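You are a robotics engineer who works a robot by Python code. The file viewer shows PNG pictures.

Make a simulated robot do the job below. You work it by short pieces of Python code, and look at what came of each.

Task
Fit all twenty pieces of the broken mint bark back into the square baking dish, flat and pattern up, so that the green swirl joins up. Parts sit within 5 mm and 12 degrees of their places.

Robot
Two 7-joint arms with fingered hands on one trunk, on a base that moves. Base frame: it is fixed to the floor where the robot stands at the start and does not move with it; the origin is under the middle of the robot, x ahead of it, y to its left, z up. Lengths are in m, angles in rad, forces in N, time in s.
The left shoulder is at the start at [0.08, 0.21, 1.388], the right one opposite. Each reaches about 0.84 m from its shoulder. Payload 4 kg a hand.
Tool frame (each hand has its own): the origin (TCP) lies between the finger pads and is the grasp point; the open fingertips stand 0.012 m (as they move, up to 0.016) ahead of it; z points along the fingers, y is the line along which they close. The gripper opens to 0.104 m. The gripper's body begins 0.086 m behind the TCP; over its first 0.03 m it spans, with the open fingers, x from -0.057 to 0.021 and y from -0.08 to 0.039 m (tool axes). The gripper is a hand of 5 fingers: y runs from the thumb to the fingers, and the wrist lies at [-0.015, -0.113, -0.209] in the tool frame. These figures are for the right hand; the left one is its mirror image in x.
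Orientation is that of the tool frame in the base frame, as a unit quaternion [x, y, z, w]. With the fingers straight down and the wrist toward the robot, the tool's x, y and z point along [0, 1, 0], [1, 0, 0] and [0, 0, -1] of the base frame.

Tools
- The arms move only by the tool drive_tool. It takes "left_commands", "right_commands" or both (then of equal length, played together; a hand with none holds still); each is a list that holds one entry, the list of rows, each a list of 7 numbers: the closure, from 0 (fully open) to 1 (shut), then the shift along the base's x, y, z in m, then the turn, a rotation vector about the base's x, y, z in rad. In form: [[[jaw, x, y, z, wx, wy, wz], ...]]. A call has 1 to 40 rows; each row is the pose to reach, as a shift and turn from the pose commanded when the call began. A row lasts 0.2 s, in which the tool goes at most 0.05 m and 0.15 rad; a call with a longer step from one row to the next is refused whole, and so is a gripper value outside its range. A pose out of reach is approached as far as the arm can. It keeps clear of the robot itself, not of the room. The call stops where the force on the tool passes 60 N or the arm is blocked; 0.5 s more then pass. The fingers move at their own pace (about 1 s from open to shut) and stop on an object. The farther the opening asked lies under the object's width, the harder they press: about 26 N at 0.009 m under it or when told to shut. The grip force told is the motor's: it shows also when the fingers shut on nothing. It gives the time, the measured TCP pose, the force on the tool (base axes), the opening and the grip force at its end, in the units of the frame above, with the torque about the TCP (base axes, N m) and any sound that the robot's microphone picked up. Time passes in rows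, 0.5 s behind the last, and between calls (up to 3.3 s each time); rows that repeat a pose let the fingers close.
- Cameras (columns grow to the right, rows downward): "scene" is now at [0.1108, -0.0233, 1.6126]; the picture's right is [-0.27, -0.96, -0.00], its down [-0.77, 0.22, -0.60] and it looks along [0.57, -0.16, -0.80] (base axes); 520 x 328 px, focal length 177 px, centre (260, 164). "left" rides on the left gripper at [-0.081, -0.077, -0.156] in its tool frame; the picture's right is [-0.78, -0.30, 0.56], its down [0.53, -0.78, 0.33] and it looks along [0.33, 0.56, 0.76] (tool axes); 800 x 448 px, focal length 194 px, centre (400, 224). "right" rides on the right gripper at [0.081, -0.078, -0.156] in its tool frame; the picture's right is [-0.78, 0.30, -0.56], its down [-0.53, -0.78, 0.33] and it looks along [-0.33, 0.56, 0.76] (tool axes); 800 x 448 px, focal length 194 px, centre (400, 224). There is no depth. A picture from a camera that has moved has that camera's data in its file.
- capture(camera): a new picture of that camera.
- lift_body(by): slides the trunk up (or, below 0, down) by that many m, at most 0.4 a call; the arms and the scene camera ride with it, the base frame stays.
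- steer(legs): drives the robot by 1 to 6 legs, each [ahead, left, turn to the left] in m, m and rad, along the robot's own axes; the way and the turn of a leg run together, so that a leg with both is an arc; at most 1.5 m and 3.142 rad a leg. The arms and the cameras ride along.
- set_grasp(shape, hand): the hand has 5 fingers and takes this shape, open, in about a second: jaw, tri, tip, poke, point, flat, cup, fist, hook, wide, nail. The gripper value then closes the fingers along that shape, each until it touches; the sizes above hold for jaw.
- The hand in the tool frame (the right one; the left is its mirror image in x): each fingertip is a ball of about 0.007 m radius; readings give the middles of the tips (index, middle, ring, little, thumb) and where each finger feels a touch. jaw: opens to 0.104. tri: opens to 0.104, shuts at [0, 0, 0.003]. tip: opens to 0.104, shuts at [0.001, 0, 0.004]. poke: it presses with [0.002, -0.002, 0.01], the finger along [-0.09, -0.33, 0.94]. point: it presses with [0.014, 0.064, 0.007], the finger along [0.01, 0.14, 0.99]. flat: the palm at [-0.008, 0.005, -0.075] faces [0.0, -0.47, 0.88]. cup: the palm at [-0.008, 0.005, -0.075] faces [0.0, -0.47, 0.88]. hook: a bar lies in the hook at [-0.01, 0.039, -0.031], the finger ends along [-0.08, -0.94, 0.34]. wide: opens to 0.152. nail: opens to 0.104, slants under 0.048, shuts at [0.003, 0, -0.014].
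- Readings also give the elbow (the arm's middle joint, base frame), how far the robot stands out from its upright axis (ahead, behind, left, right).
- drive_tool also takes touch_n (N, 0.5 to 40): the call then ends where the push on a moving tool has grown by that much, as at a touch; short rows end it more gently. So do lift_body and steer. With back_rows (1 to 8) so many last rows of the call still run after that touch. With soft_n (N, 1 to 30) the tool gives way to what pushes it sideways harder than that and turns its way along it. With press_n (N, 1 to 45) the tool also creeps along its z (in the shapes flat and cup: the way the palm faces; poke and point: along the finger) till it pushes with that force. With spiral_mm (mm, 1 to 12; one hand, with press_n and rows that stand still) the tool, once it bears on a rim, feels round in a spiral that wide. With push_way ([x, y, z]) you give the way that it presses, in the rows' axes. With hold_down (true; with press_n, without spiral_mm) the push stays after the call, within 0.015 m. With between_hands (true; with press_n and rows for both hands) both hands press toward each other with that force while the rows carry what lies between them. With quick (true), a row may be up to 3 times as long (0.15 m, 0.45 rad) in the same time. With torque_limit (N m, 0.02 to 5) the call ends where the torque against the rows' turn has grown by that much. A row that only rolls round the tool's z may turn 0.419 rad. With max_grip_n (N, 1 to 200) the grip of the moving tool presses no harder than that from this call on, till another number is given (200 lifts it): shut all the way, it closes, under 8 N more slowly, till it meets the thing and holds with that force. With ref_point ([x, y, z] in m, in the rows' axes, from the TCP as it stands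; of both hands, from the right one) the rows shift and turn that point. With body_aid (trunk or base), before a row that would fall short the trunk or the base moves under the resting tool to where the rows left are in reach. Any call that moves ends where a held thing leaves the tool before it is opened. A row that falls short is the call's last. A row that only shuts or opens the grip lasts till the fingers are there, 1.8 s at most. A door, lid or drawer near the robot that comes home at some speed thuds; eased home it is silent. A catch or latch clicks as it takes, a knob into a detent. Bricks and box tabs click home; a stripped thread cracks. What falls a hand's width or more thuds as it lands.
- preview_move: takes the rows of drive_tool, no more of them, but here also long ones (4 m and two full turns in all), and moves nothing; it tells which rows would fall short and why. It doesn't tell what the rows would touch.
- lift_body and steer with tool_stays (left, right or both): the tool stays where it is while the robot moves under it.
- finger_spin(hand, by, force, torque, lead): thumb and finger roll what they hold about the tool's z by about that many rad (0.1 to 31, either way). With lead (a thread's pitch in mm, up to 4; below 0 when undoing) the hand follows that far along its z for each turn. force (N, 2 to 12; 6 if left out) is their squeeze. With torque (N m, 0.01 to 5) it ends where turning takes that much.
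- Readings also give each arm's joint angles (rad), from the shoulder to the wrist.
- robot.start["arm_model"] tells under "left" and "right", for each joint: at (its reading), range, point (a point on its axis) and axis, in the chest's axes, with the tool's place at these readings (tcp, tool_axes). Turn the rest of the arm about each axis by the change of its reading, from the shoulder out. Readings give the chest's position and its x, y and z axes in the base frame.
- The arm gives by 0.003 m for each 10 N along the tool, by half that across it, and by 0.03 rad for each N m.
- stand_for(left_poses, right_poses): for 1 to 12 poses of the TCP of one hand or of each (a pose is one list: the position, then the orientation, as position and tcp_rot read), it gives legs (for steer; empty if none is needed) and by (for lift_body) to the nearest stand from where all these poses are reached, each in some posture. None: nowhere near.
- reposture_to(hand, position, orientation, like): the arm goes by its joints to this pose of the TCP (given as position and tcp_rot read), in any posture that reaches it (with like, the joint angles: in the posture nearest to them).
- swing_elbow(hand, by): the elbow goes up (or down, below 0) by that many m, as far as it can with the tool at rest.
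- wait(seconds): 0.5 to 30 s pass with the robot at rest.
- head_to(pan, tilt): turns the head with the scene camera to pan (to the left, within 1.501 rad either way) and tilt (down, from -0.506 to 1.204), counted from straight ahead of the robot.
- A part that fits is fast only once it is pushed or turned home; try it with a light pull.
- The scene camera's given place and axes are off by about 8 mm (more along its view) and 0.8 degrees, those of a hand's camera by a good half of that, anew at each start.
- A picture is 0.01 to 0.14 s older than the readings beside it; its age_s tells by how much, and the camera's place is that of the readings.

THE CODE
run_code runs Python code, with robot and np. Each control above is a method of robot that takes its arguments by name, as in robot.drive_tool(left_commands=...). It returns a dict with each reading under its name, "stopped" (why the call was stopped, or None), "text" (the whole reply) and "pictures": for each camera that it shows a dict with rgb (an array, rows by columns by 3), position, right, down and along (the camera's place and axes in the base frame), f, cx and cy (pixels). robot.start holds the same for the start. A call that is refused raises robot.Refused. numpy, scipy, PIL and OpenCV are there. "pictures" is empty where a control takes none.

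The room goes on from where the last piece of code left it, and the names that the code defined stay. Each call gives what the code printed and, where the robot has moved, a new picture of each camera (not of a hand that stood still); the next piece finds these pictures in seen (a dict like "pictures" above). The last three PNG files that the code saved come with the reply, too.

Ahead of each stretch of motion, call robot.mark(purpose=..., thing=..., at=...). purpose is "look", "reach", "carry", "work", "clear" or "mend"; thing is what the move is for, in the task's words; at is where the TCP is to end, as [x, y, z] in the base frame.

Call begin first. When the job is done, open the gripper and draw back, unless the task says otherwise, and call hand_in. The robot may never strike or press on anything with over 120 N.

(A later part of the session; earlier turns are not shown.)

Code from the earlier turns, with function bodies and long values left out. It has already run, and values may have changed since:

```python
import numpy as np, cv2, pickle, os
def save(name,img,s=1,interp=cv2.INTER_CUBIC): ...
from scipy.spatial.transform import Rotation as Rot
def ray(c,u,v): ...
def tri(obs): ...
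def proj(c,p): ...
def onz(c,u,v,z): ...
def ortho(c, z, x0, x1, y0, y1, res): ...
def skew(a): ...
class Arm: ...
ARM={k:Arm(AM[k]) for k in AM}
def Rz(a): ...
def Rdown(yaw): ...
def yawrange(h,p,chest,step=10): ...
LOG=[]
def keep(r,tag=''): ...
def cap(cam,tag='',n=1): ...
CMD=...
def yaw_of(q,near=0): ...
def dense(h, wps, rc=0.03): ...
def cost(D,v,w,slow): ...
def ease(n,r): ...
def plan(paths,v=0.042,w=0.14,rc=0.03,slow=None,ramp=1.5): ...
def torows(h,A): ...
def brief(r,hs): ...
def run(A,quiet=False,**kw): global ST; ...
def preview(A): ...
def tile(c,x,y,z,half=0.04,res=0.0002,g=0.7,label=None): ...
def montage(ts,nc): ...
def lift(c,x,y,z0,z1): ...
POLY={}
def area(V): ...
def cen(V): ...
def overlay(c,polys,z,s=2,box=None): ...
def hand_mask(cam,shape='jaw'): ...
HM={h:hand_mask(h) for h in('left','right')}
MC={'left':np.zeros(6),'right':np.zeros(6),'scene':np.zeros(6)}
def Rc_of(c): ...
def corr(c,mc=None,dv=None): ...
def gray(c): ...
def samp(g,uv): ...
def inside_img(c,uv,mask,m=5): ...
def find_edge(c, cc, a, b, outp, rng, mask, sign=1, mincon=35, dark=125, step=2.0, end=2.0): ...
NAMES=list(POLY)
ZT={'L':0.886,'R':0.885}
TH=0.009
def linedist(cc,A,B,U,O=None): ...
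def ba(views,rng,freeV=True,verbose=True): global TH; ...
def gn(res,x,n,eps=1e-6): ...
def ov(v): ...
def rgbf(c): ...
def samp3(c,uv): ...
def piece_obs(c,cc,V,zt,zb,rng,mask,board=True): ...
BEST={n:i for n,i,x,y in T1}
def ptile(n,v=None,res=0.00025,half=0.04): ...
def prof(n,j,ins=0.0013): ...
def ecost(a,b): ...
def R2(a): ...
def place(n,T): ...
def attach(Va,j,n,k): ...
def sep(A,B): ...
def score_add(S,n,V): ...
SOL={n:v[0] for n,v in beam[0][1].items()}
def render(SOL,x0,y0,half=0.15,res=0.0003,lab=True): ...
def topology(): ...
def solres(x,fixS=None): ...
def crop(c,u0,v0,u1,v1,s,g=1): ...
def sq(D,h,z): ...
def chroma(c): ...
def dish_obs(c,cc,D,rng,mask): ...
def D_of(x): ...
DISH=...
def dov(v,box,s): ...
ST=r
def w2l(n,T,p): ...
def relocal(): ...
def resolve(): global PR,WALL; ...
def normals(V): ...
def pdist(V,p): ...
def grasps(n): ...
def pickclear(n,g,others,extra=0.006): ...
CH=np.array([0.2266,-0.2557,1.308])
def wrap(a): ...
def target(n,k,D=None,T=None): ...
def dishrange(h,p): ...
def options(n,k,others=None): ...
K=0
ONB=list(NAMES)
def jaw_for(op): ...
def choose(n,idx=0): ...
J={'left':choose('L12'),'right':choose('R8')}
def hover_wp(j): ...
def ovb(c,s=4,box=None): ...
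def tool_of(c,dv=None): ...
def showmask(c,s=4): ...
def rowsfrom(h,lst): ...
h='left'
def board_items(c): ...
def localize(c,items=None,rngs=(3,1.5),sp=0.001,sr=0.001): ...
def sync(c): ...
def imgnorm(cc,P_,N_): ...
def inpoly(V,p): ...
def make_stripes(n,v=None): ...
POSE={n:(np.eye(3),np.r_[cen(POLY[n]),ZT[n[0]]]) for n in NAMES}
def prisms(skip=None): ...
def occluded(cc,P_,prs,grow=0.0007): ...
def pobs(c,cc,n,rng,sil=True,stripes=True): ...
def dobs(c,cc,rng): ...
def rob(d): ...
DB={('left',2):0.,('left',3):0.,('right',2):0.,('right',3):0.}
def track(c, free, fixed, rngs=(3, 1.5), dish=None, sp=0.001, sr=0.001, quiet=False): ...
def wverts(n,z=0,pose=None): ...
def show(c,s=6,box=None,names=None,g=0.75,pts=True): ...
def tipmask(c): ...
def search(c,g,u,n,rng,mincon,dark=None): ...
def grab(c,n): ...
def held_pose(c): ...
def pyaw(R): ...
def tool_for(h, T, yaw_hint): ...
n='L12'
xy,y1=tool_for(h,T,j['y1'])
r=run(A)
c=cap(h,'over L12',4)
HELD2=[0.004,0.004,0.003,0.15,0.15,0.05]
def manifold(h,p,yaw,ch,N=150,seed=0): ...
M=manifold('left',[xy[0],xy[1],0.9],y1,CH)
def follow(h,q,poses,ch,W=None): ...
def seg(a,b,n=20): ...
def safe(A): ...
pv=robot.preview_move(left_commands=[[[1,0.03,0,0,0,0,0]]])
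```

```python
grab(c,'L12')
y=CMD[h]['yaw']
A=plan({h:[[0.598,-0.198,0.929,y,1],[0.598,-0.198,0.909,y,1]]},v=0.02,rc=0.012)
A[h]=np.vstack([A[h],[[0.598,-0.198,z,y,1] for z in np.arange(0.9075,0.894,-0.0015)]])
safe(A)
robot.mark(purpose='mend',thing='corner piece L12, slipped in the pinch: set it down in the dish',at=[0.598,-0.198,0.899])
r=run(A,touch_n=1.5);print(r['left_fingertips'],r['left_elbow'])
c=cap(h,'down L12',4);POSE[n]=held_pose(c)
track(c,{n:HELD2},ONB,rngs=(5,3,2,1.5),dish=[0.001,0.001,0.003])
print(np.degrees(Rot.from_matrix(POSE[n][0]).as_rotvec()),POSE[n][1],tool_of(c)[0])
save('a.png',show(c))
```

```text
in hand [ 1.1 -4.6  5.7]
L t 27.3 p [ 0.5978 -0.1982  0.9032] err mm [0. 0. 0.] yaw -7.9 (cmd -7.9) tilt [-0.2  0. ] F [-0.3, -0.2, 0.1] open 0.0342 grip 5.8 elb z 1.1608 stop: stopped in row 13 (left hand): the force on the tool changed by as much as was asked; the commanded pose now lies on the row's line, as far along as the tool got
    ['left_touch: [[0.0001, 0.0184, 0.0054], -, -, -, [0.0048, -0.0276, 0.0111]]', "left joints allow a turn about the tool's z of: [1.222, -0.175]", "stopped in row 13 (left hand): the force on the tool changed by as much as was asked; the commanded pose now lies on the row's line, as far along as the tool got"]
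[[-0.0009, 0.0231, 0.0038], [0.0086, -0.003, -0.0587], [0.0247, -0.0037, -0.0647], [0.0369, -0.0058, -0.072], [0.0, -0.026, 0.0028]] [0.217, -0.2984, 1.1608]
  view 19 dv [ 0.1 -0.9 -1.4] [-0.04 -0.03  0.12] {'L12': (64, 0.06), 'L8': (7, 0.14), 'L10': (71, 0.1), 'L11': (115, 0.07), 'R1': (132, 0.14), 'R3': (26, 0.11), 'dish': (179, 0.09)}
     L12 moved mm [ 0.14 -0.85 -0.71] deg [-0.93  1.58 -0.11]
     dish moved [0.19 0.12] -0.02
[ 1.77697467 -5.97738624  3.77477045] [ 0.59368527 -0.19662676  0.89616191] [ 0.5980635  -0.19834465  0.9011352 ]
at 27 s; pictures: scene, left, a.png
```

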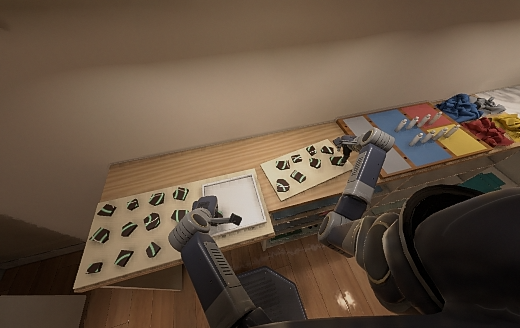

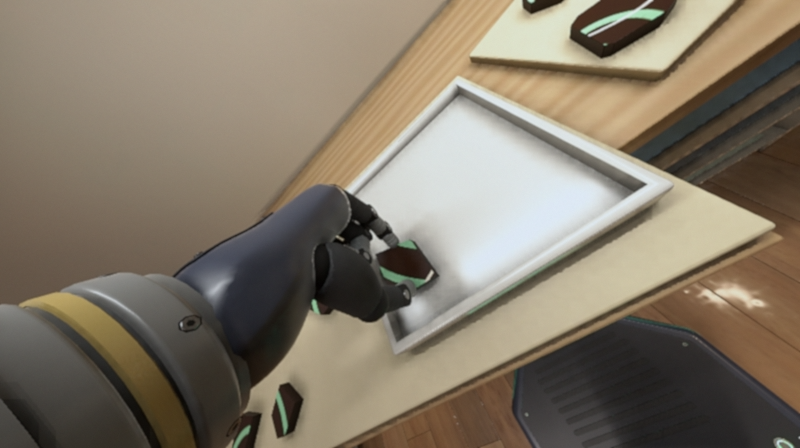

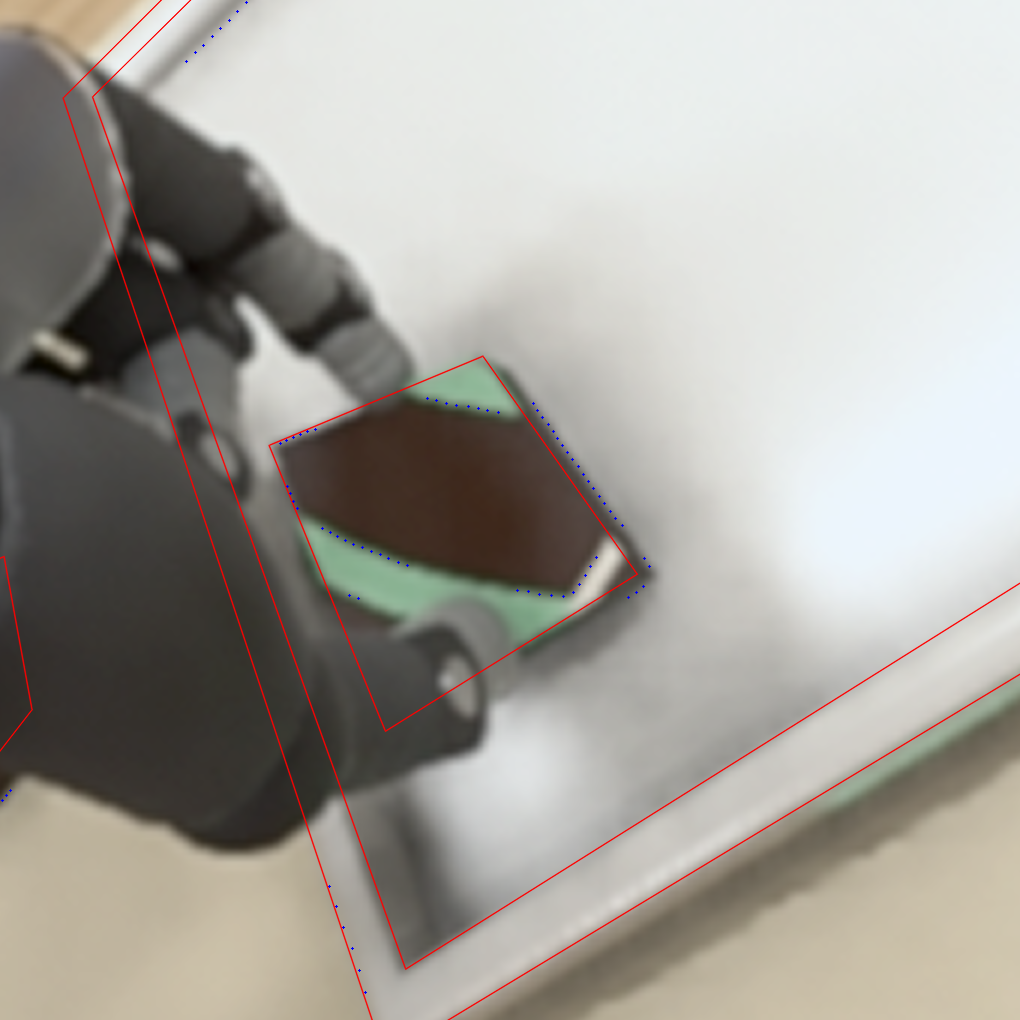

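```python
def wallview(c,k):
    cc=corr(c);R=Rz(DISH['yaw']+k*np.pi/2);s=np.arange(-0.115,0.115,0.00016);z=np.arange(0.905,0.868,-0.00016)
    S_,Z_=np.meshgrid(s,z);p=np.stack([np.full_like(S_,DISH['b']),S_,Z_],-1)@R.T+np.r_[DISH['c'],0]
    uv=proj(cc,p)-.5;return cv2.remap(c['rgb'],uv[...,0].astype(np.float32),uv[...,1].astype(np.float32),cv2.INTER_CUBIC)
save('a.png',np.vstack([wallview(LOG[v],2) for v in(1,2,3,14,18)]))
save('b.png',crop(c,380,160,700,370,4))
```

```text
at 27 s; pictures: a.png, b.png
```

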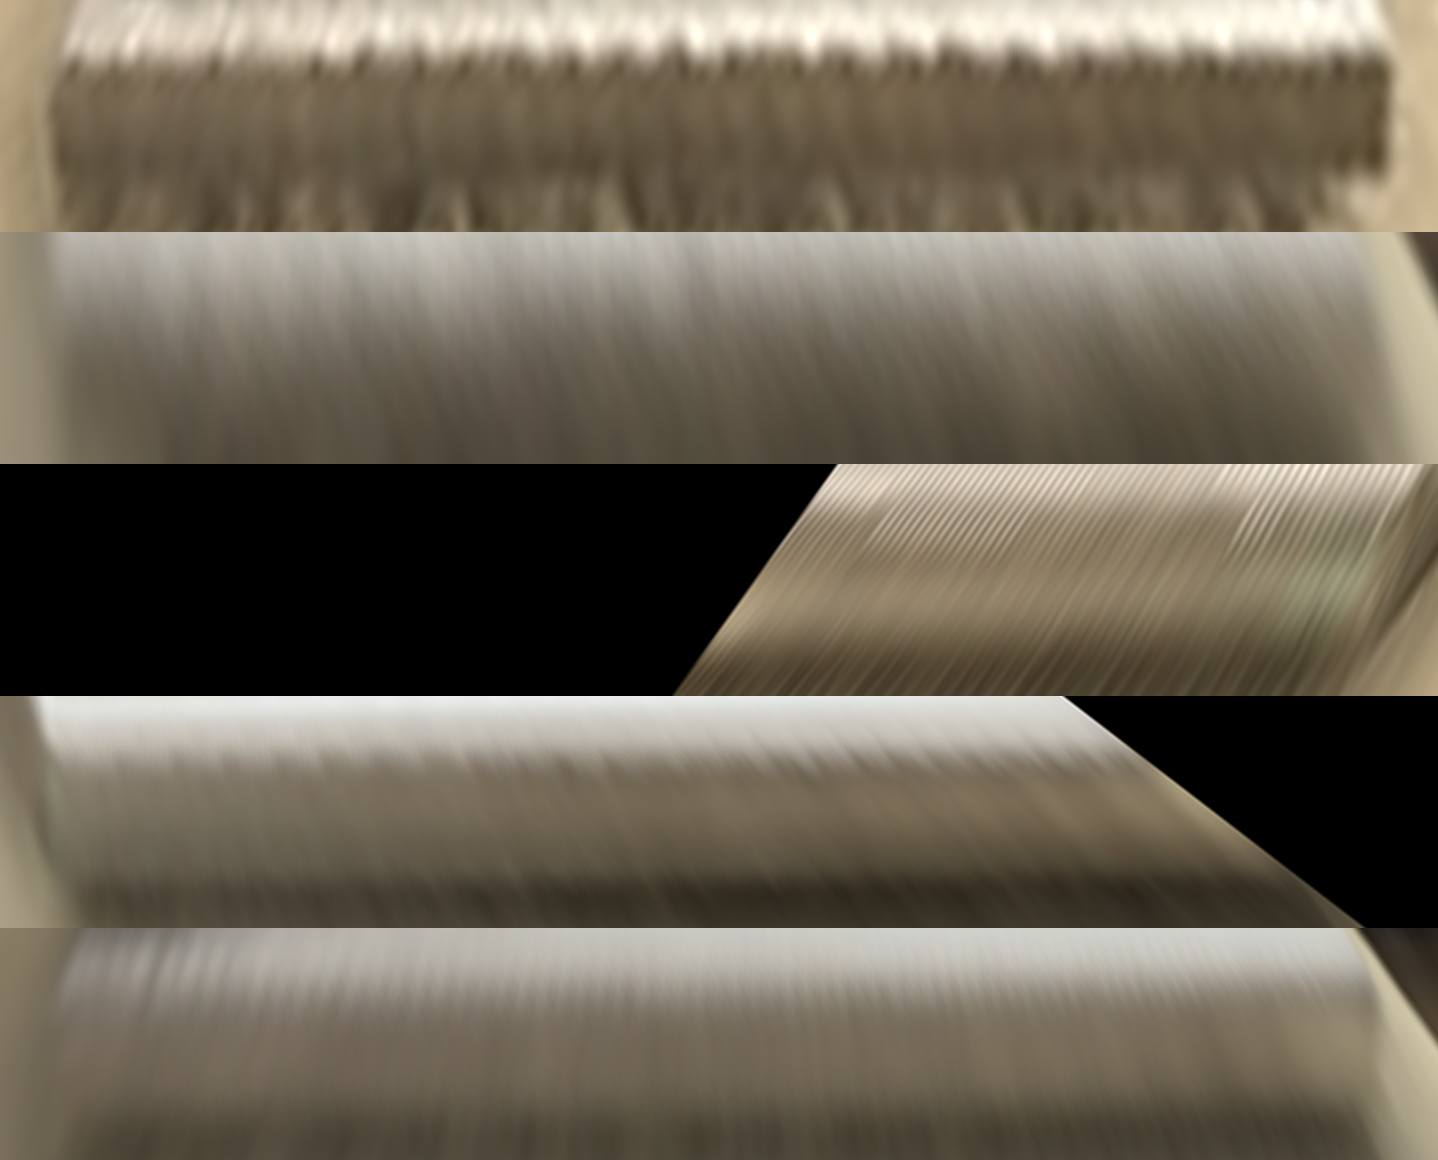

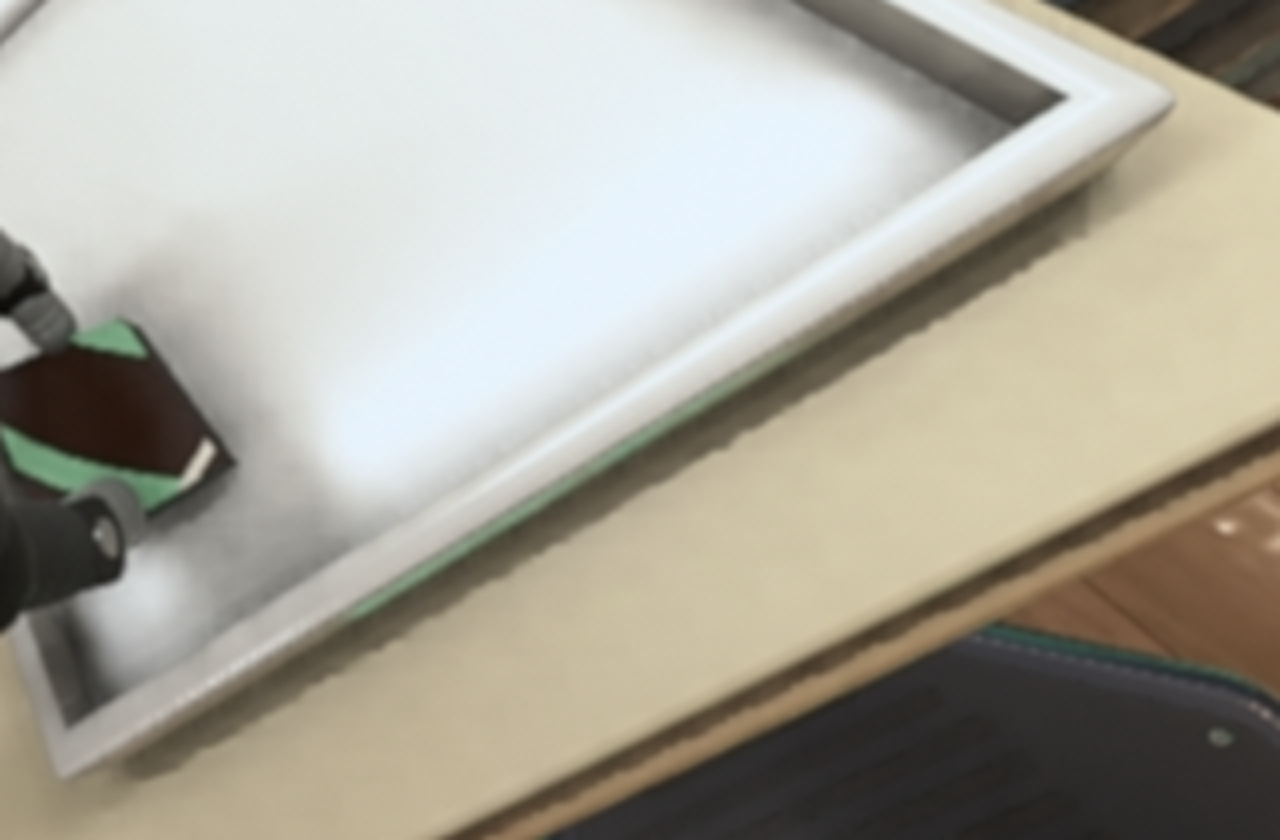

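```python
sync(c);p=CMD[h]['p'];y=CMD[h]['yaw']
robot.mark(purpose='mend',thing='corner piece L12: let go to grip it anew',at=[*map(float,p)])
jw=jaw_for(0.064)
r=run({h:np.array([[*p,y,jw]])});print(r['left_fingertips'])
c=cap(h,'open L12',4)
def flatten(n,zt):
    R,t=POSE[n];POSE[n]=(Rz(pyaw(R)),np.r_[t[:2],zt])
flatten(n,DISH['zf']+TH)
track(c,{n:[0.003,0.003,0.003,1e-4,1e-4,0.05]},ONB,rngs=(5,3,2,1.5),dish=[0.001,0.001,0.003])
print(np.degrees(Rot.from_matrix(POSE[n][0]).as_rotvec()),POSE[n][1],tool_of(c)[0])
save('a.png',show(c))
```

```text
sync left [ 0.26 -0.14 -2.06] yaw 0.01 tilt [-0.04  0.02]
L t 28.8 p [ 0.5965 -0.1976  0.9016] err mm [-1.6  0.7  0.5] yaw -7.9 (cmd -7.9) tilt [-0.1 -0.1] F [0.5, -0.6, -0.6] open 0.0661 grip 0.1 elb z 1.1606 stop: None
    ['left_mean force: [-0.13, -0.07, 0.23]', 'right_mean force: [-0.23, -0.08, 0.06]', "left joints allow a turn about the tool's z of: [1.222, -0.175]"]
[[0.0008, 0.0391, 0.0044], [0.0095, -0.0032, -0.0474], [0.0259, -0.0063, -0.0551], [0.0357, -0.008, -0.0619], [-0.0003, -0.0408, 0.0031]]
  view 20 dv [ 0.4 -1.3  0.1] [ 0.01 -0.11 -0.03] {'L12': (103, 0.06), 'L8': (4, 0.12), 'L10': (74, 0.1), 'L11': (114, 0.07), 'R1': (132, 0.15), 'R3': (27, 0.19), 'dish': (175, 0.08)}
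     L12 moved mm [-0.59  0.22 -1.06] deg [ 0.   -0.    0.55]
     dish moved [-0.12 -0.01] 0.02
[ 4.20898931e-05 -4.00560730e-05  4.32507459e+00] [ 0.59309633 -0.19640395  0.89361902] [ 0.59698472 -0.19882174  0.90079362]
at 29 s; pictures: scene, left, a.png
```

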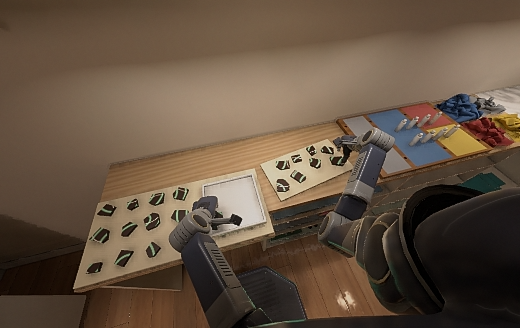

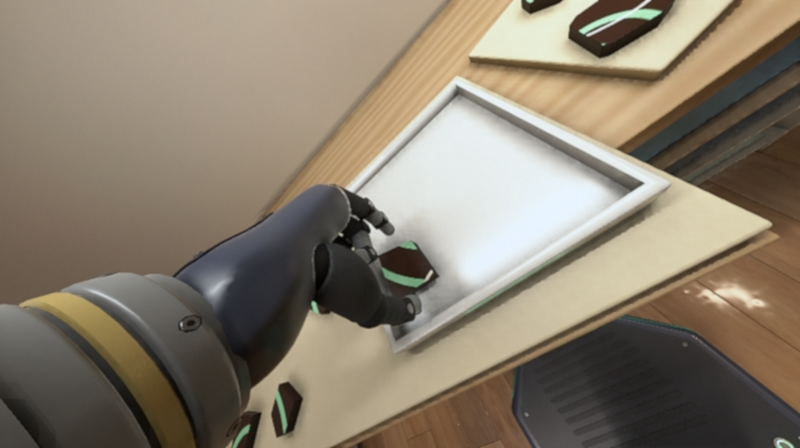

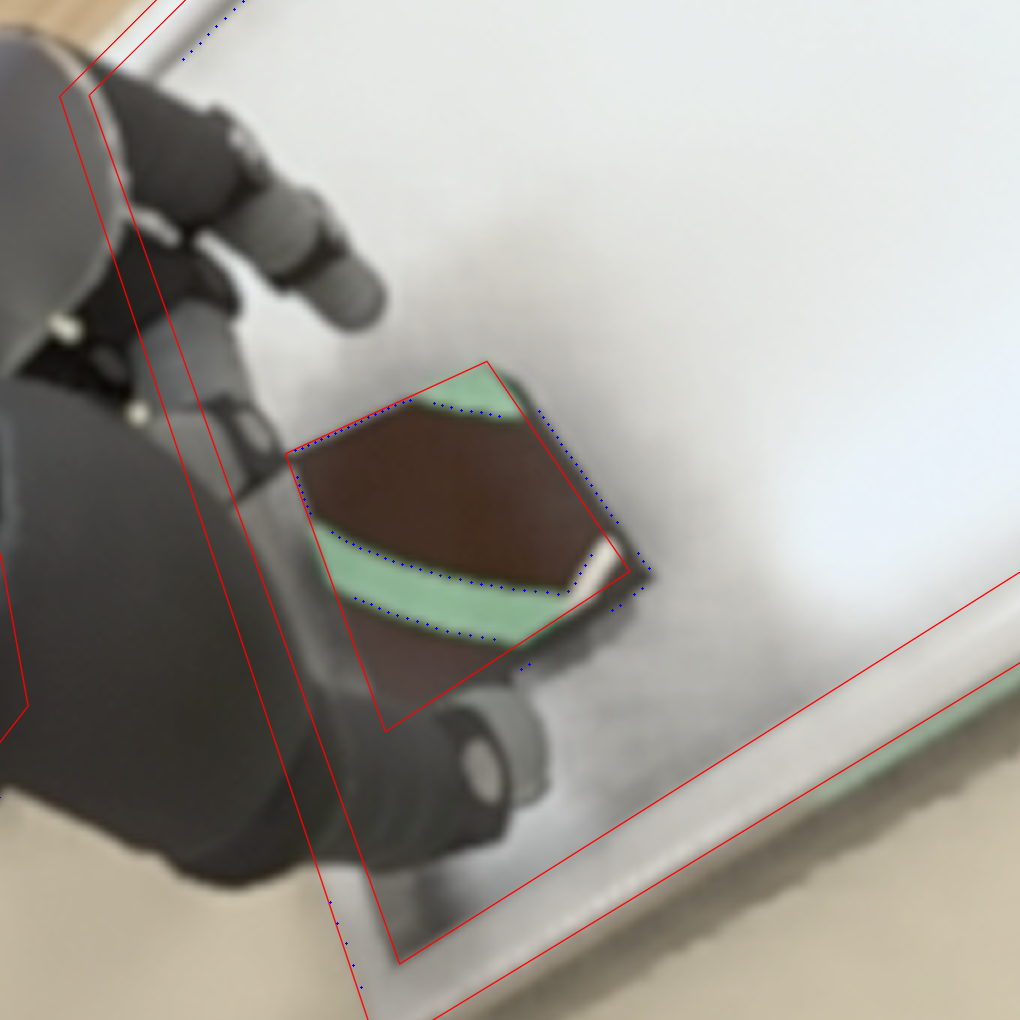

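```python
def fit_dish(views,zf=None):
    global DISH
    keepP=dict(POSE)
    for rng in(2,1.5):
        OB=[]
        for v in views:
            c=LOG[v]
            if 'mask' not in c:c['mask']=HM[c['cam']]
            POSE.update(c.get('poses',{n:(np.eye(3),np.r_[cen(POLY[n]),ZT[n[0]]]) for n in NAMES}))
            o=dobs(c,corr(c),rng)
            if o is not None:OB.append((c,corr(c),o))
        D0=dict(DISH)
        def res(x,split=False):
            out=[]
            for c,cc,(Pl,ni,U,kd) in OB:
                Q=Pl.copy();ax=np.abs(Q[:,:2]).argmax(1);i=np.arange(len(Q))
                Q[i,ax]=np.sign(Q[i,ax])*np.where(kd==2,x[3],x[4]);Q[:,2]=np.where(kd==2,x[5],x[6]);l=c['cam']=='left'
                out.append(((U-proj(cc,Q@Rz(x[2]).T+np.r_[x[:2],0]))*ni).sum(1)-np.where(kd==2,x[7+l],x[9+l]))
            if split:return out
            return np.concatenate([rob(d/0.3)*0.5 for d in out]+[x[7:]/0.3,[(x[5]-zf)/0.0003 if zf else 0]])
        x=gn(res,np.r_[DISH['c'],DISH['yaw'],DISH['a'],DISH['b'],DISH['zf'],DISH['zr'],0,0,0,0],15)
        DISH=D_of(x);DB.update({('right',2):x[7],('left',2):x[8],('right',3):x[9],('left',3):x[10]})
    POSE.update(keepP)
    print({k:np.round(v,5) for k,v in DISH.items()},{k:round(v,2) for k,v in DB.items()},np.sqrt(np.diag(np.linalg.inv(gn.H))).round(5))
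    print([(c['id'],len(d),round(float(np.median(np.abs(d))),2)) for (c,cc,o),d in zip(OB,res(x,True))])
fit_dish([1,2,3,4,6,7,14,16,17,18,19,20])
ORDER=['L12','R8','L9','R5','L11','R3','L8','R7','L5','R2','L2','L1','R4','L4','L3','R6','L6','R1','L7','L10']
def simjob(h,q,start,names,ch,opt={}):
    cur=list(start);onb=list(ONB)
    for n in names:
        o=options(n,K,[m for m in NAMES if ORDER.index(m)>ORDER.index(n)])[opt.get(n,0)];T=target(n,K);a=cen(POLY[n]);y0,y1=np.radians([o['y0'],o['y1']])
        pts=[cur,[*a,0.92,y0],[*a,0.888,y0],[*a,0.93,y0],[*T[:2],0.93,y1],[*T[:2],0.905,y1],[*T[:2],0.93,y1]]
        ps=sum([seg(u,v,25 if np.linalg.norm(np.array(u[:2])-v[:2])>0.01 else 3) for u,v in zip(pts,pts[1:])],[]);qs=follow(h,q,ps,ch);q=qs[-1][0];cur=pts[-1]
        el=np.array([ARM[h].fk(x)[2][3] for x,ok in qs]);sg=1 if h=='left' else -1
        dd=np.hypot(np.maximum(el[:,0]+0.05,0),el[:,1]);k=dd.argmin();Q=np.array([x for x,ok in qs]);mg=np.minimum(Q-ARM[h].rg[:,0],ARM[h].rg[:,1]-Q).min(0)
        print('  ',n,'%.0f>%.0f wd%.0f'%(o['y0'],o['y1'],o['g']['wedge']),'fail',sum(not ok for x,ok in qs),'elbow nearest',el[k].round(2),'zmin %.2f'%(el[:,2].min()+ch[2]),'limit j%d %.2f'%(mg.argmin()+1,mg.min()),q.round(1))
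    return q
Ls=[n for n in ORDER if n[0]=='L' and n!='L12'];Rs=[n for n in ORDER if n[0]=='R']
simjob('left',np.array([-0.67,-0.27,0.02,2.06,-0.32,-1.23,0.54]),[0.5676,-0.186,0.92,-0.12],Ls,CH)
simjob('right',np.array(ST['right_joint angles']),[0.71,-0.76,0.915,-0.36],Rs,CH)
```

```text
{'c': array([ 0.64001, -0.26298]), 'yaw': np.float64(-0.01865), 'a': np.float64(0.09969), 'b': np.float64(0.10657), 'zf': np.float64(0.88318), 'zr': np.float64(0.89556)} {('left', 2): np.float64(0.56), ('left', 3): np.float64(-0.41), ('right', 2): np.float64(0.38), ('right', 3): np.float64(-0.22)} [5.000e-05 5.000e-05 4.600e-04 9.000e-05 9.000e-05 1.400e-04 1.200e-04
 7.375e-02 7.535e-02 6.560e-02 6.748e-02]
[(1, 224, 0.1), (2, 248, 0.1), (3, 136, 0.13), (4, 207, 0.12), (6, 3, 0.78), (7, 60, 0.09), (14, 112, 0.07), (16, 87, 0.12), (17, 92, 0.14), (18, 201, 0.16), (19, 179, 0.07), (20, 185, 0.08)]
   L9 78>-96 wd9 fail 0 elbow nearest [ 0.01  0.21 -0.29] zmin 1.01 limit j6 0.16 [-0.3  0.7  0.4  1.1  0.4 -1.8 -1.6]
   L11 -55>79 wd20 fail 0 elbow nearest [ 0.01  0.21 -0.29] zmin 1.01 limit j6 0.02 [-0.7  0.6  0.2  1.2 -0.7 -2.   1.7]
   L8 -29>-2 wd24 fail 0 elbow nearest [ 0.04  0.21 -0.3 ] zmin 1.01 limit j6 0.05 [-0.6 -0.1 -0.   2.  -0.3 -1.4  0.5]
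   L5 -31>8 wd4 fail 0 elbow nearest [ 0.03  0.21 -0.3 ] zmin 1.01 limit j6 0.17 [-0.7  0.1  0.2  1.9 -0.4 -1.4  0.6]
   L2 21>4 wd3 fail 0 elbow nearest [ 0.08  0.2  -0.3 ] zmin 1.01 limit j6 0.58 [-0.7  0.3  0.3  1.6 -0.4 -1.3  0.5]
   L1 60>-100 wd14 fail 0 elbow nearest [ 0.13  0.16 -0.29] zmin 1.01 limit j6 0.36 [-0.4  0.7  0.1  1.   0.6 -1.7 -1.4]
   L4 -26>-2 wd0 fail 0 elbow nearest [ 0.13  0.14 -0.29] zmin 1.01 limit j6 0.36 [-0.9  0.4  0.1  1.5 -0.5 -1.4  0.8]
   L3 0>3 wd10 fail 0 elbow nearest [ 0.12  0.15 -0.29] zmin 1.01 limit j6 0.44 [-1.   0.3 -0.   1.6 -0.5 -1.6  0.9]
   L6 -26>15 wd20 fail 0 elbow nearest [ 0.11  0.16 -0.3 ] zmin 1.01 limit j6 0.25 [-0.9  0.3  0.3  1.7 -0.5 -1.5  0.7]
   L7 21>-9 wd21 fail 0 elbow nearest [ 0.1   0.17 -0.3 ] zmin 1.01 limit j4 0.54 [-1.   0.2  0.2  1.8 -0.4 -1.4  0.6]
   L10 -26>-5 wd11 fail 0 elbow nearest [ 0.1   0.15 -0.29] zmin 1.01 limit j4 0.41 [-1.   0.3  0.5  1.7 -0.4 -1.3  0.4]
   R8 -21>-99 wd16 fail 0 elbow nearest [ 0.2  -0.07 -0.23] zmin 1.01 limit j6 0.02 [-0.8  0.8  0.5  1.  -0.9 -2.   1.9]
   R5 -85>85 wd8 fail 0 elbow nearest [ 0.06 -0.21 -0.3 ] zmin 1.01 limit j6 0.04 [-0.4  0.   0.3  1.9  0.7 -1.8 -1.3]
   R3 -7>-88 wd8 fail 0 elbow nearest [ 0.07 -0.01 -0.23] zmin 1.01 limit j6 0.02 [-1.5  0.8  1.   1.3 -1.2 -2.   1.9]
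   R7 -31>-96 wd6 fail 0 elbow nearest [ 0.06 -0.03 -0.24] zmin 1.02 limit j6 0.02 [-1.6  0.7  1.2  1.5 -1.3 -2.   1.8]
   R2 -57>87 wd1 fail 3 elbow nearest [ 0.06 -0.03 -0.24] zmin 1.01 limit j1 0.02 [-1.4  0.3  1.3  1.8  0.3 -1.8 -1.4]
   R4 0>-0 wd2 fail 0 elbow nearest [ 0.08  0.   -0.21] zmin 1.02 limit j6 0.19 [-1.4  0.8  1.5  1.6 -0.8 -1.  -0. ]
   R6 -36>74 wd10 fail 0 elbow nearest [ 0.09  0.01 -0.21] zmin 1.04 limit j6 0.28 [-0.9  0.6  1.1  1.6  0.1 -1.7 -1.4]
   R1 -112>74 wd10 fail 0 elbow nearest [ 0.02 -0.02 -0.23] zmin 1.03 limit j1 0.04 [-1.2  0.5  1.2  1.7  0.2 -1.7 -1.2]
at 29 s; pictures: none, as the robot has not moved
```

```python
robot.mark(purpose='mend',thing='left elbow, away from the trunk, to reach the corner with L12',at=[*map(float,CMD['left']['p'])])
r=robot.swing_elbow(hand='left',by=-0.16);ST=r;print(r['text'])
```

```text
t: 29.3
left_position: [0.5965, -0.1976, 0.9016]
left_tcp_rot: [0.754, 0.657, -0.001, 0.0]
left_contact_force: [0.0, 0.1, 0.8]
left_moment: [-0.03, -0.01, 0.03]
left_opening: 0.0661
left_grasp_force: 0.1
left_shape: tip
left_fingertips: [[0.0008, 0.0391, 0.0044], [0.008, -0.0031, -0.0464], [0.0259, -0.0063, -0.0551], [0.0357, -0.008, -0.0619], [-0.0003, -0.0408, 0.0031]]
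left_joint angles: [1.302, -1.028, -0.998, 1.99, -0.394, -0.831, -0.747]
left_elbow: [0.2135, -0.2954, 1.1606]
left hand out of reach, approached as far as the arm can: row 1
right_position: [0.71, -0.7616, 0.9167]
right_tcp_rot: [0.823, 0.568, 0.001, 0.0]
right_contact_force: [0.7, -0.5, -0.6]
right_moment: [0.07, 0.01, -0.02]
right_opening: 0.0574
right_grasp_force: 0.1
right_shape: tip
right_fingertips: [[-0.0002, 0.0349, 0.004], [-0.0083, -0.0033, -0.0472], [-0.0244, -0.0074, -0.0553], [-0.0363, -0.0081, -0.0617], [0.0012, -0.0373, 0.003]]
right_joint angles: [0.602, 0.452, 0.204, 1.393, 0.187, -1.246, -0.454]
right_elbow: [0.4029, -0.524, 1.0311]
trunk travel left (down, up): [-0.683, 0.157]
robot x, y, heading: [0.2245, -0.2573, 0.004]
stands out: [0.54, 0.27, 0.292, 0.573]
chest position: [0.2257, -0.2587, 1.3077]
chest axes: [[1.0, 0.0032, -0.0016], [-0.0032, 1.0, 0.0014], [0.0016, -0.0014, 1.0]]
head pan, tilt: [-0.276, 0.929]
at 29 s; pictures: scene
```

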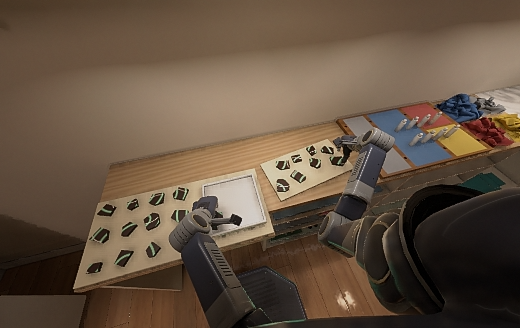

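```python
ZD=0.8936  # top of a piece that lies in the dish
J['left']=j=choose('L9');h='left'
p=CMD[h]['p'];y=CMD[h]['yaw']
A=plan({h:[[p[0]+0.003,p[1],0.925,y,jw],[p[0]+0.02,p[1]+0.04,0.985,y,j['jaw']]]},rc=0.02,slow=(0.9,0.02));safe(A)
tp=np.r_[j['xy'],0.98]
q,ok=ARM[h].ik(tp-CH,Rdown(j['y0']),np.array([0.3,0.1,-0.2,1.9,0.0,-1.5,0.5]),n=200);print(q.round(2),ok,ARM[h].fk(q)[2][3]+CH)
for q3 in(-0.4,0,0.4,0.8):
    q,ok=ARM[h].ik(tp-CH,Rdown(j['y0']),np.array([0.5-q3,0.1,q3,1.9,0.0,-1.5,0.5]),n=200);print(q.round(2),ok,(ARM[h].fk(q)[2][3]+CH).round(2))
    simjob('left',q,[*tp,j['y0']],Ls[:4],CH)
```

```text
L9 edges (1, 3) wedge 9 w 32.5 yaw 78>-96 clear 25
[ 0.55  0.08  0.04  2.07 -0.44 -1.65  0.62] True [ 0.30840205 -0.04311202  1.00748163]
[ 0.94  0.09 -0.37  2.07 -0.42 -1.66  0.65] True [ 0.3  -0.03  1.01]
   L9 78>-96 wd9 fail 0 elbow nearest [ 0.03  0.16 -0.29] zmin 1.01 limit j6 0.41 [ 0.3  0.7 -0.6  1.1  1.  -1.6 -1.3]
   L11 -55>79 wd20 fail 5 elbow nearest [ 0.    0.13 -0.28] zmin 1.01 limit j1 0.02 [ 1.8 -1.1 -1.6  1.3 -1.8 -1.3  1.5]
   L8 -29>-2 wd24 fail 0 elbow nearest [-0.02  0.   -0.2 ] zmin 1.02 limit j1 0.02 [ 1.2 -0.9 -1.2  2.  -0.6 -1.  -0.3]
   L5 -31>8 wd4 fail 0 elbow nearest [-0.01  0.01 -0.2 ] zmin 1.01 limit j1 0.19 [ 1.4 -0.6 -1.5  1.9 -0.7 -1.1  0.1]
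[ 0.55  0.08  0.04  2.07 -0.44 -1.65  0.62] True [ 0.31 -0.04  1.01]
   L9 78>-96 wd9 fail 0 elbow nearest [ 0.02  0.18 -0.29] zmin 1.01 limit j6 0.30 [ 0.1  0.7 -0.3  1.1  0.8 -1.7 -1.4]
   L11 -55>79 wd20 fail 0 elbow nearest [-0.    0.17 -0.29] zmin 1.01 limit j6 0.02 [-0.7  0.6  0.1  1.2 -0.7 -2.   1.7]
   L8 -29>-2 wd24 fail 0 elbow nearest [ 0.04  0.21 -0.3 ] zmin 1.01 limit j6 0.05 [-0.6 -0.1 -0.   2.  -0.3 -1.4  0.5]
   L5 -31>8 wd4 fail 0 elbow nearest [ 0.03  0.21 -0.3 ] zmin 1.01 limit j6 0.17 [-0.7  0.1  0.2  1.9 -0.4 -1.4  0.6]
[ 0.16  0.09  0.45  2.07 -0.46 -1.63  0.59] True [ 0.31 -0.05  1.01]
   L9 78>-96 wd9 fail 0 elbow nearest [ 0.01  0.2  -0.29] zmin 1.01 limit j6 0.21 [-0.1  0.6  0.1  1.1  0.6 -1.8 -1.5]
   L11 -55>79 wd20 fail 0 elbow nearest [-0.    0.2  -0.29] zmin 1.01 limit j6 0.02 [-0.7  0.6  0.1  1.2 -0.7 -2.   1.7]
   L8 -29>-2 wd24 fail 0 elbow nearest [ 0.04  0.21 -0.3 ] zmin 1.01 limit j6 0.05 [-0.6 -0.1 -0.   2.  -0.3 -1.4  0.5]
   L5 -31>8 wd4 fail 0 elbow nearest [ 0.03  0.21 -0.3 ] zmin 1.01 limit j6 0.17 [-0.7  0.1  0.2  1.9 -0.4 -1.4  0.6]
[-0.22  0.12  0.86  2.07 -0.49 -1.61  0.54] True [ 0.32 -0.06  1.01]
   L9 78>-96 wd9 fail 0 elbow nearest [ 0.03  0.21 -0.3 ] zmin 1.01 limit j6 0.14 [-0.4  0.7  0.5  1.1  0.3 -1.9 -1.7]
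   L11 -55>79 wd20 fail 0 elbow nearest [ 0.05  0.2  -0.3 ] zmin 1.01 limit j6 0.02 [-0.7  0.6  0.1  1.2 -0.7 -2.   1.7]
   L8 -29>-2 wd24 fail 0 elbow nearest [ 0.04  0.21 -0.3 ] zmin 1.01 limit j6 0.05 [-0.6 -0.1 -0.   2.  -0.3 -1.4  0.5]
   L5 -31>8 wd4 fail 0 elbow nearest [ 0.03  0.21 -0.3 ] zmin 1.01 limit j6 0.17 [-0.7  0.1  0.2  1.9 -0.4 -1.4  0.6]
at 29 s; pictures: scene
```

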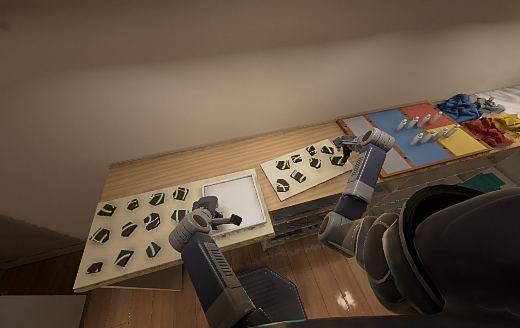

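```python
robot.mark(purpose='clear',thing='corner piece L12',at=[*map(float,A[h][-1,:3])])
r=run(A)
c=cap(h,'above dish',4);track(c,{'L12':[0.001,0.001,0.001,1e-4,1e-4,0.02]},ONB,dish=[0.0005,0.0005,0.002]);print(POSE['L12'][1])
robot.mark(purpose='reach',thing='corner piece of mint bark (L9), with a better arm posture',at=[*map(float,tp)])
r=robot.reposture_to(hand='left',position=[*map(float,tp)],orientation=[*map(float,Rot.from_matrix(Rdown(j['y0'])).as_quat())],like=[0.16,0.09,0.45,2.07,-0.46,-1.63,0.59]);ST=r
CMD[h].update(p=tp.copy(),yaw=j['y0']);brief(r,[h]);print(r['left_joint angles'],r['left_elbow'])
c=cap(h,'above L9',4);track(c,{},ONB);sync(c)
```

```text
L t 30.8 p [ 0.6158 -0.1579  0.9868] err mm [-2.3  0.4  1.8] yaw -8.1 (cmd -7.9) tilt [-0.1  0.2] F [1.1, -1.2, -1.0] open 0.0435 grip 0.0 elb z 1.1117 stop: None
    ["left joints allow a turn about the tool's z of: [0.698, -2.094]"]
  view 21 dv [-1.  -0.1 -0.2] [-0.02  0.    0.03] {'L12': (85, 0.08), 'L4': (15, 0.13), 'L5': (100, 0.16), 'L6': (105, 0.07), 'L7': (77, 0.1), 'L8': (21, 0.09), 'L9': (37, 0.19), 'L10': (122, 0.07), 'L11': (118, 0.1), 'R1': (181, 0.1), 'R2': (104, 0.23), 'R3': (193, 0.11), 'dish': (311, 0.16)}
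     L12 moved mm [-0.23 -0.07  0.62] deg [ 0.   -0.   -0.02]
     dish moved [-0.34  0.09] 0.03
[ 0.59287098 -0.19647487  0.8942388 ]
L t 34.8 p [0.5463 0.198  0.9798] err mm [ 0.9 -0.7 -0.2] yaw 77.8 (cmd 77.9) tilt [-0.3  0.3] F [0.1, -0.1, -0.1] open 0.0446 grip 0.2 elb z 1.0099 stop: None
[0.18, 0.087, 0.433, 2.072, -0.456, -1.63, 0.585] [0.3133, -0.0532, 1.0099]
  view 22 dv [0.1 0.9 0.4] [ 0.03 -0.11 -0.02] {'L1': (140, 0.06), 'L2': (83, 0.16), 'L5': (120, 0.06), 'L6': (68, 0.05), 'L7': (151, 0.14), 'L9': (50, 0.07), 'L10': (126, 0.07), 'L11': (38, 0.15)}
   sync left [ 0.   -0.12 -0.84] yaw -0.03 tilt [-0.24  0.3 ]
at 35 s; pictures: scene, left
```

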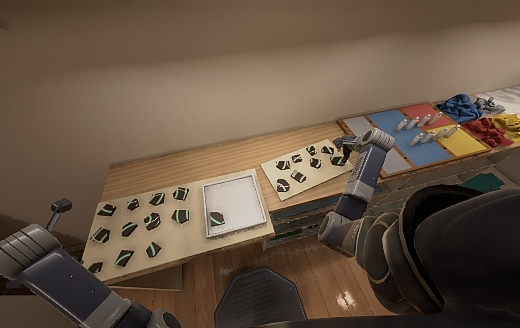

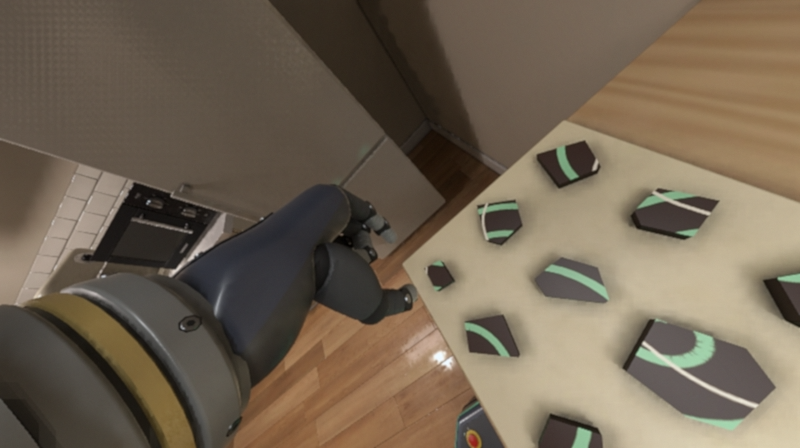

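```python
for v in(14,15,16,17,18,19,20,21,22):LOG[v]['mask']=tipmask(LOG[v])
VIEWS=[1,2,3,4,6,7,9,10,14,15,16,18,21,22]
oldc={n:cen(POLY[n]) for n in NAMES}
def rebase():
    for n in NAMES:
        d=cen(POLY[n])-oldc[n];oldc[n]=cen(POLY[n])
        if n in ONB:POSE[n]=(np.eye(3),np.r_[cen(POLY[n]),ZT[n[0]]])
    relocal();resolve()
    for n in NAMES:make_stripes(n)
ba(VIEWS,2);ba(VIEWS,1.5)
BEST.update(L1=22,L2=22,L11=18)
rebase()
for h_ in('left','right'):print(h_,(MC[h_][:3]*1e3).round(2),np.degrees(MC[h_][3:]).round(2))
print(np.sqrt(np.diag(np.linalg.inv(gn.H)))[:17].round(4))
save('a.png',montage([ptile(n) for n in NAMES],5))
save('b.png',render(SOL,0,0,0.11,0.00022))
```

```text
rng 2 [(1, 271, 0.06), (2, 316, 0.08), (3, 140, 0.05), (4, 546, 0.06), (6, 407, 0.06), (7, 354, 0.05), (9, 361, 0.06), (10, 591, 0.06), (14, 187, 0.06), (15, 482, 0.05), (16, 154, 0.06), (18, 162, 0.05), (21, 362, 0.06), (22, 432, 0.05)] {'L': np.float64(0.8857847224892367), 'R': np.float64(0.8859882542078911)} 0.011424117750197922 {'left': np.float64(-0.400267532669476), 'right': np.float64(-0.15443612212144625), 'scene': 0.0}
rng 1.5 [(1, 274, 0.06), (2, 319, 0.08), (3, 140, 0.05), (4, 545, 0.06), (6, 410, 0.06), (7, 351, 0.05), (9, 362, 0.06), (10, 585, 0.05), (14, 187, 0.06), (15, 479, 0.05), (16, 154, 0.06), (18, 161, 0.04), (21, 364, 0.06), (22, 437, 0.05)] {'L': np.float64(0.8858624733906687), 'R': np.float64(0.8860879978892593)} 0.011426186269599728 {'left': np.float64(-0.39964960028721763), 'right': np.float64(-0.15344001544457864), 'scene': 0.0}
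39 19 [0.00127438 0.19908375] 0.06574126893788489 0.7482328379180859
left [ 1.1  -1.89  4.11] [-0.13  0.51 -0.14]
right [-1.09  0.98 -1.27] [ 0.13 -0.11 -0.02]
[0.0012 0.0008 0.0016 0.0006 0.0006 0.0006 0.0012 0.0009 0.0017 0.0009
 0.0008 0.0008 0.0021 0.0021 0.0001 0.0209 0.0237]
at 35 s; pictures: a.png, b.png
```

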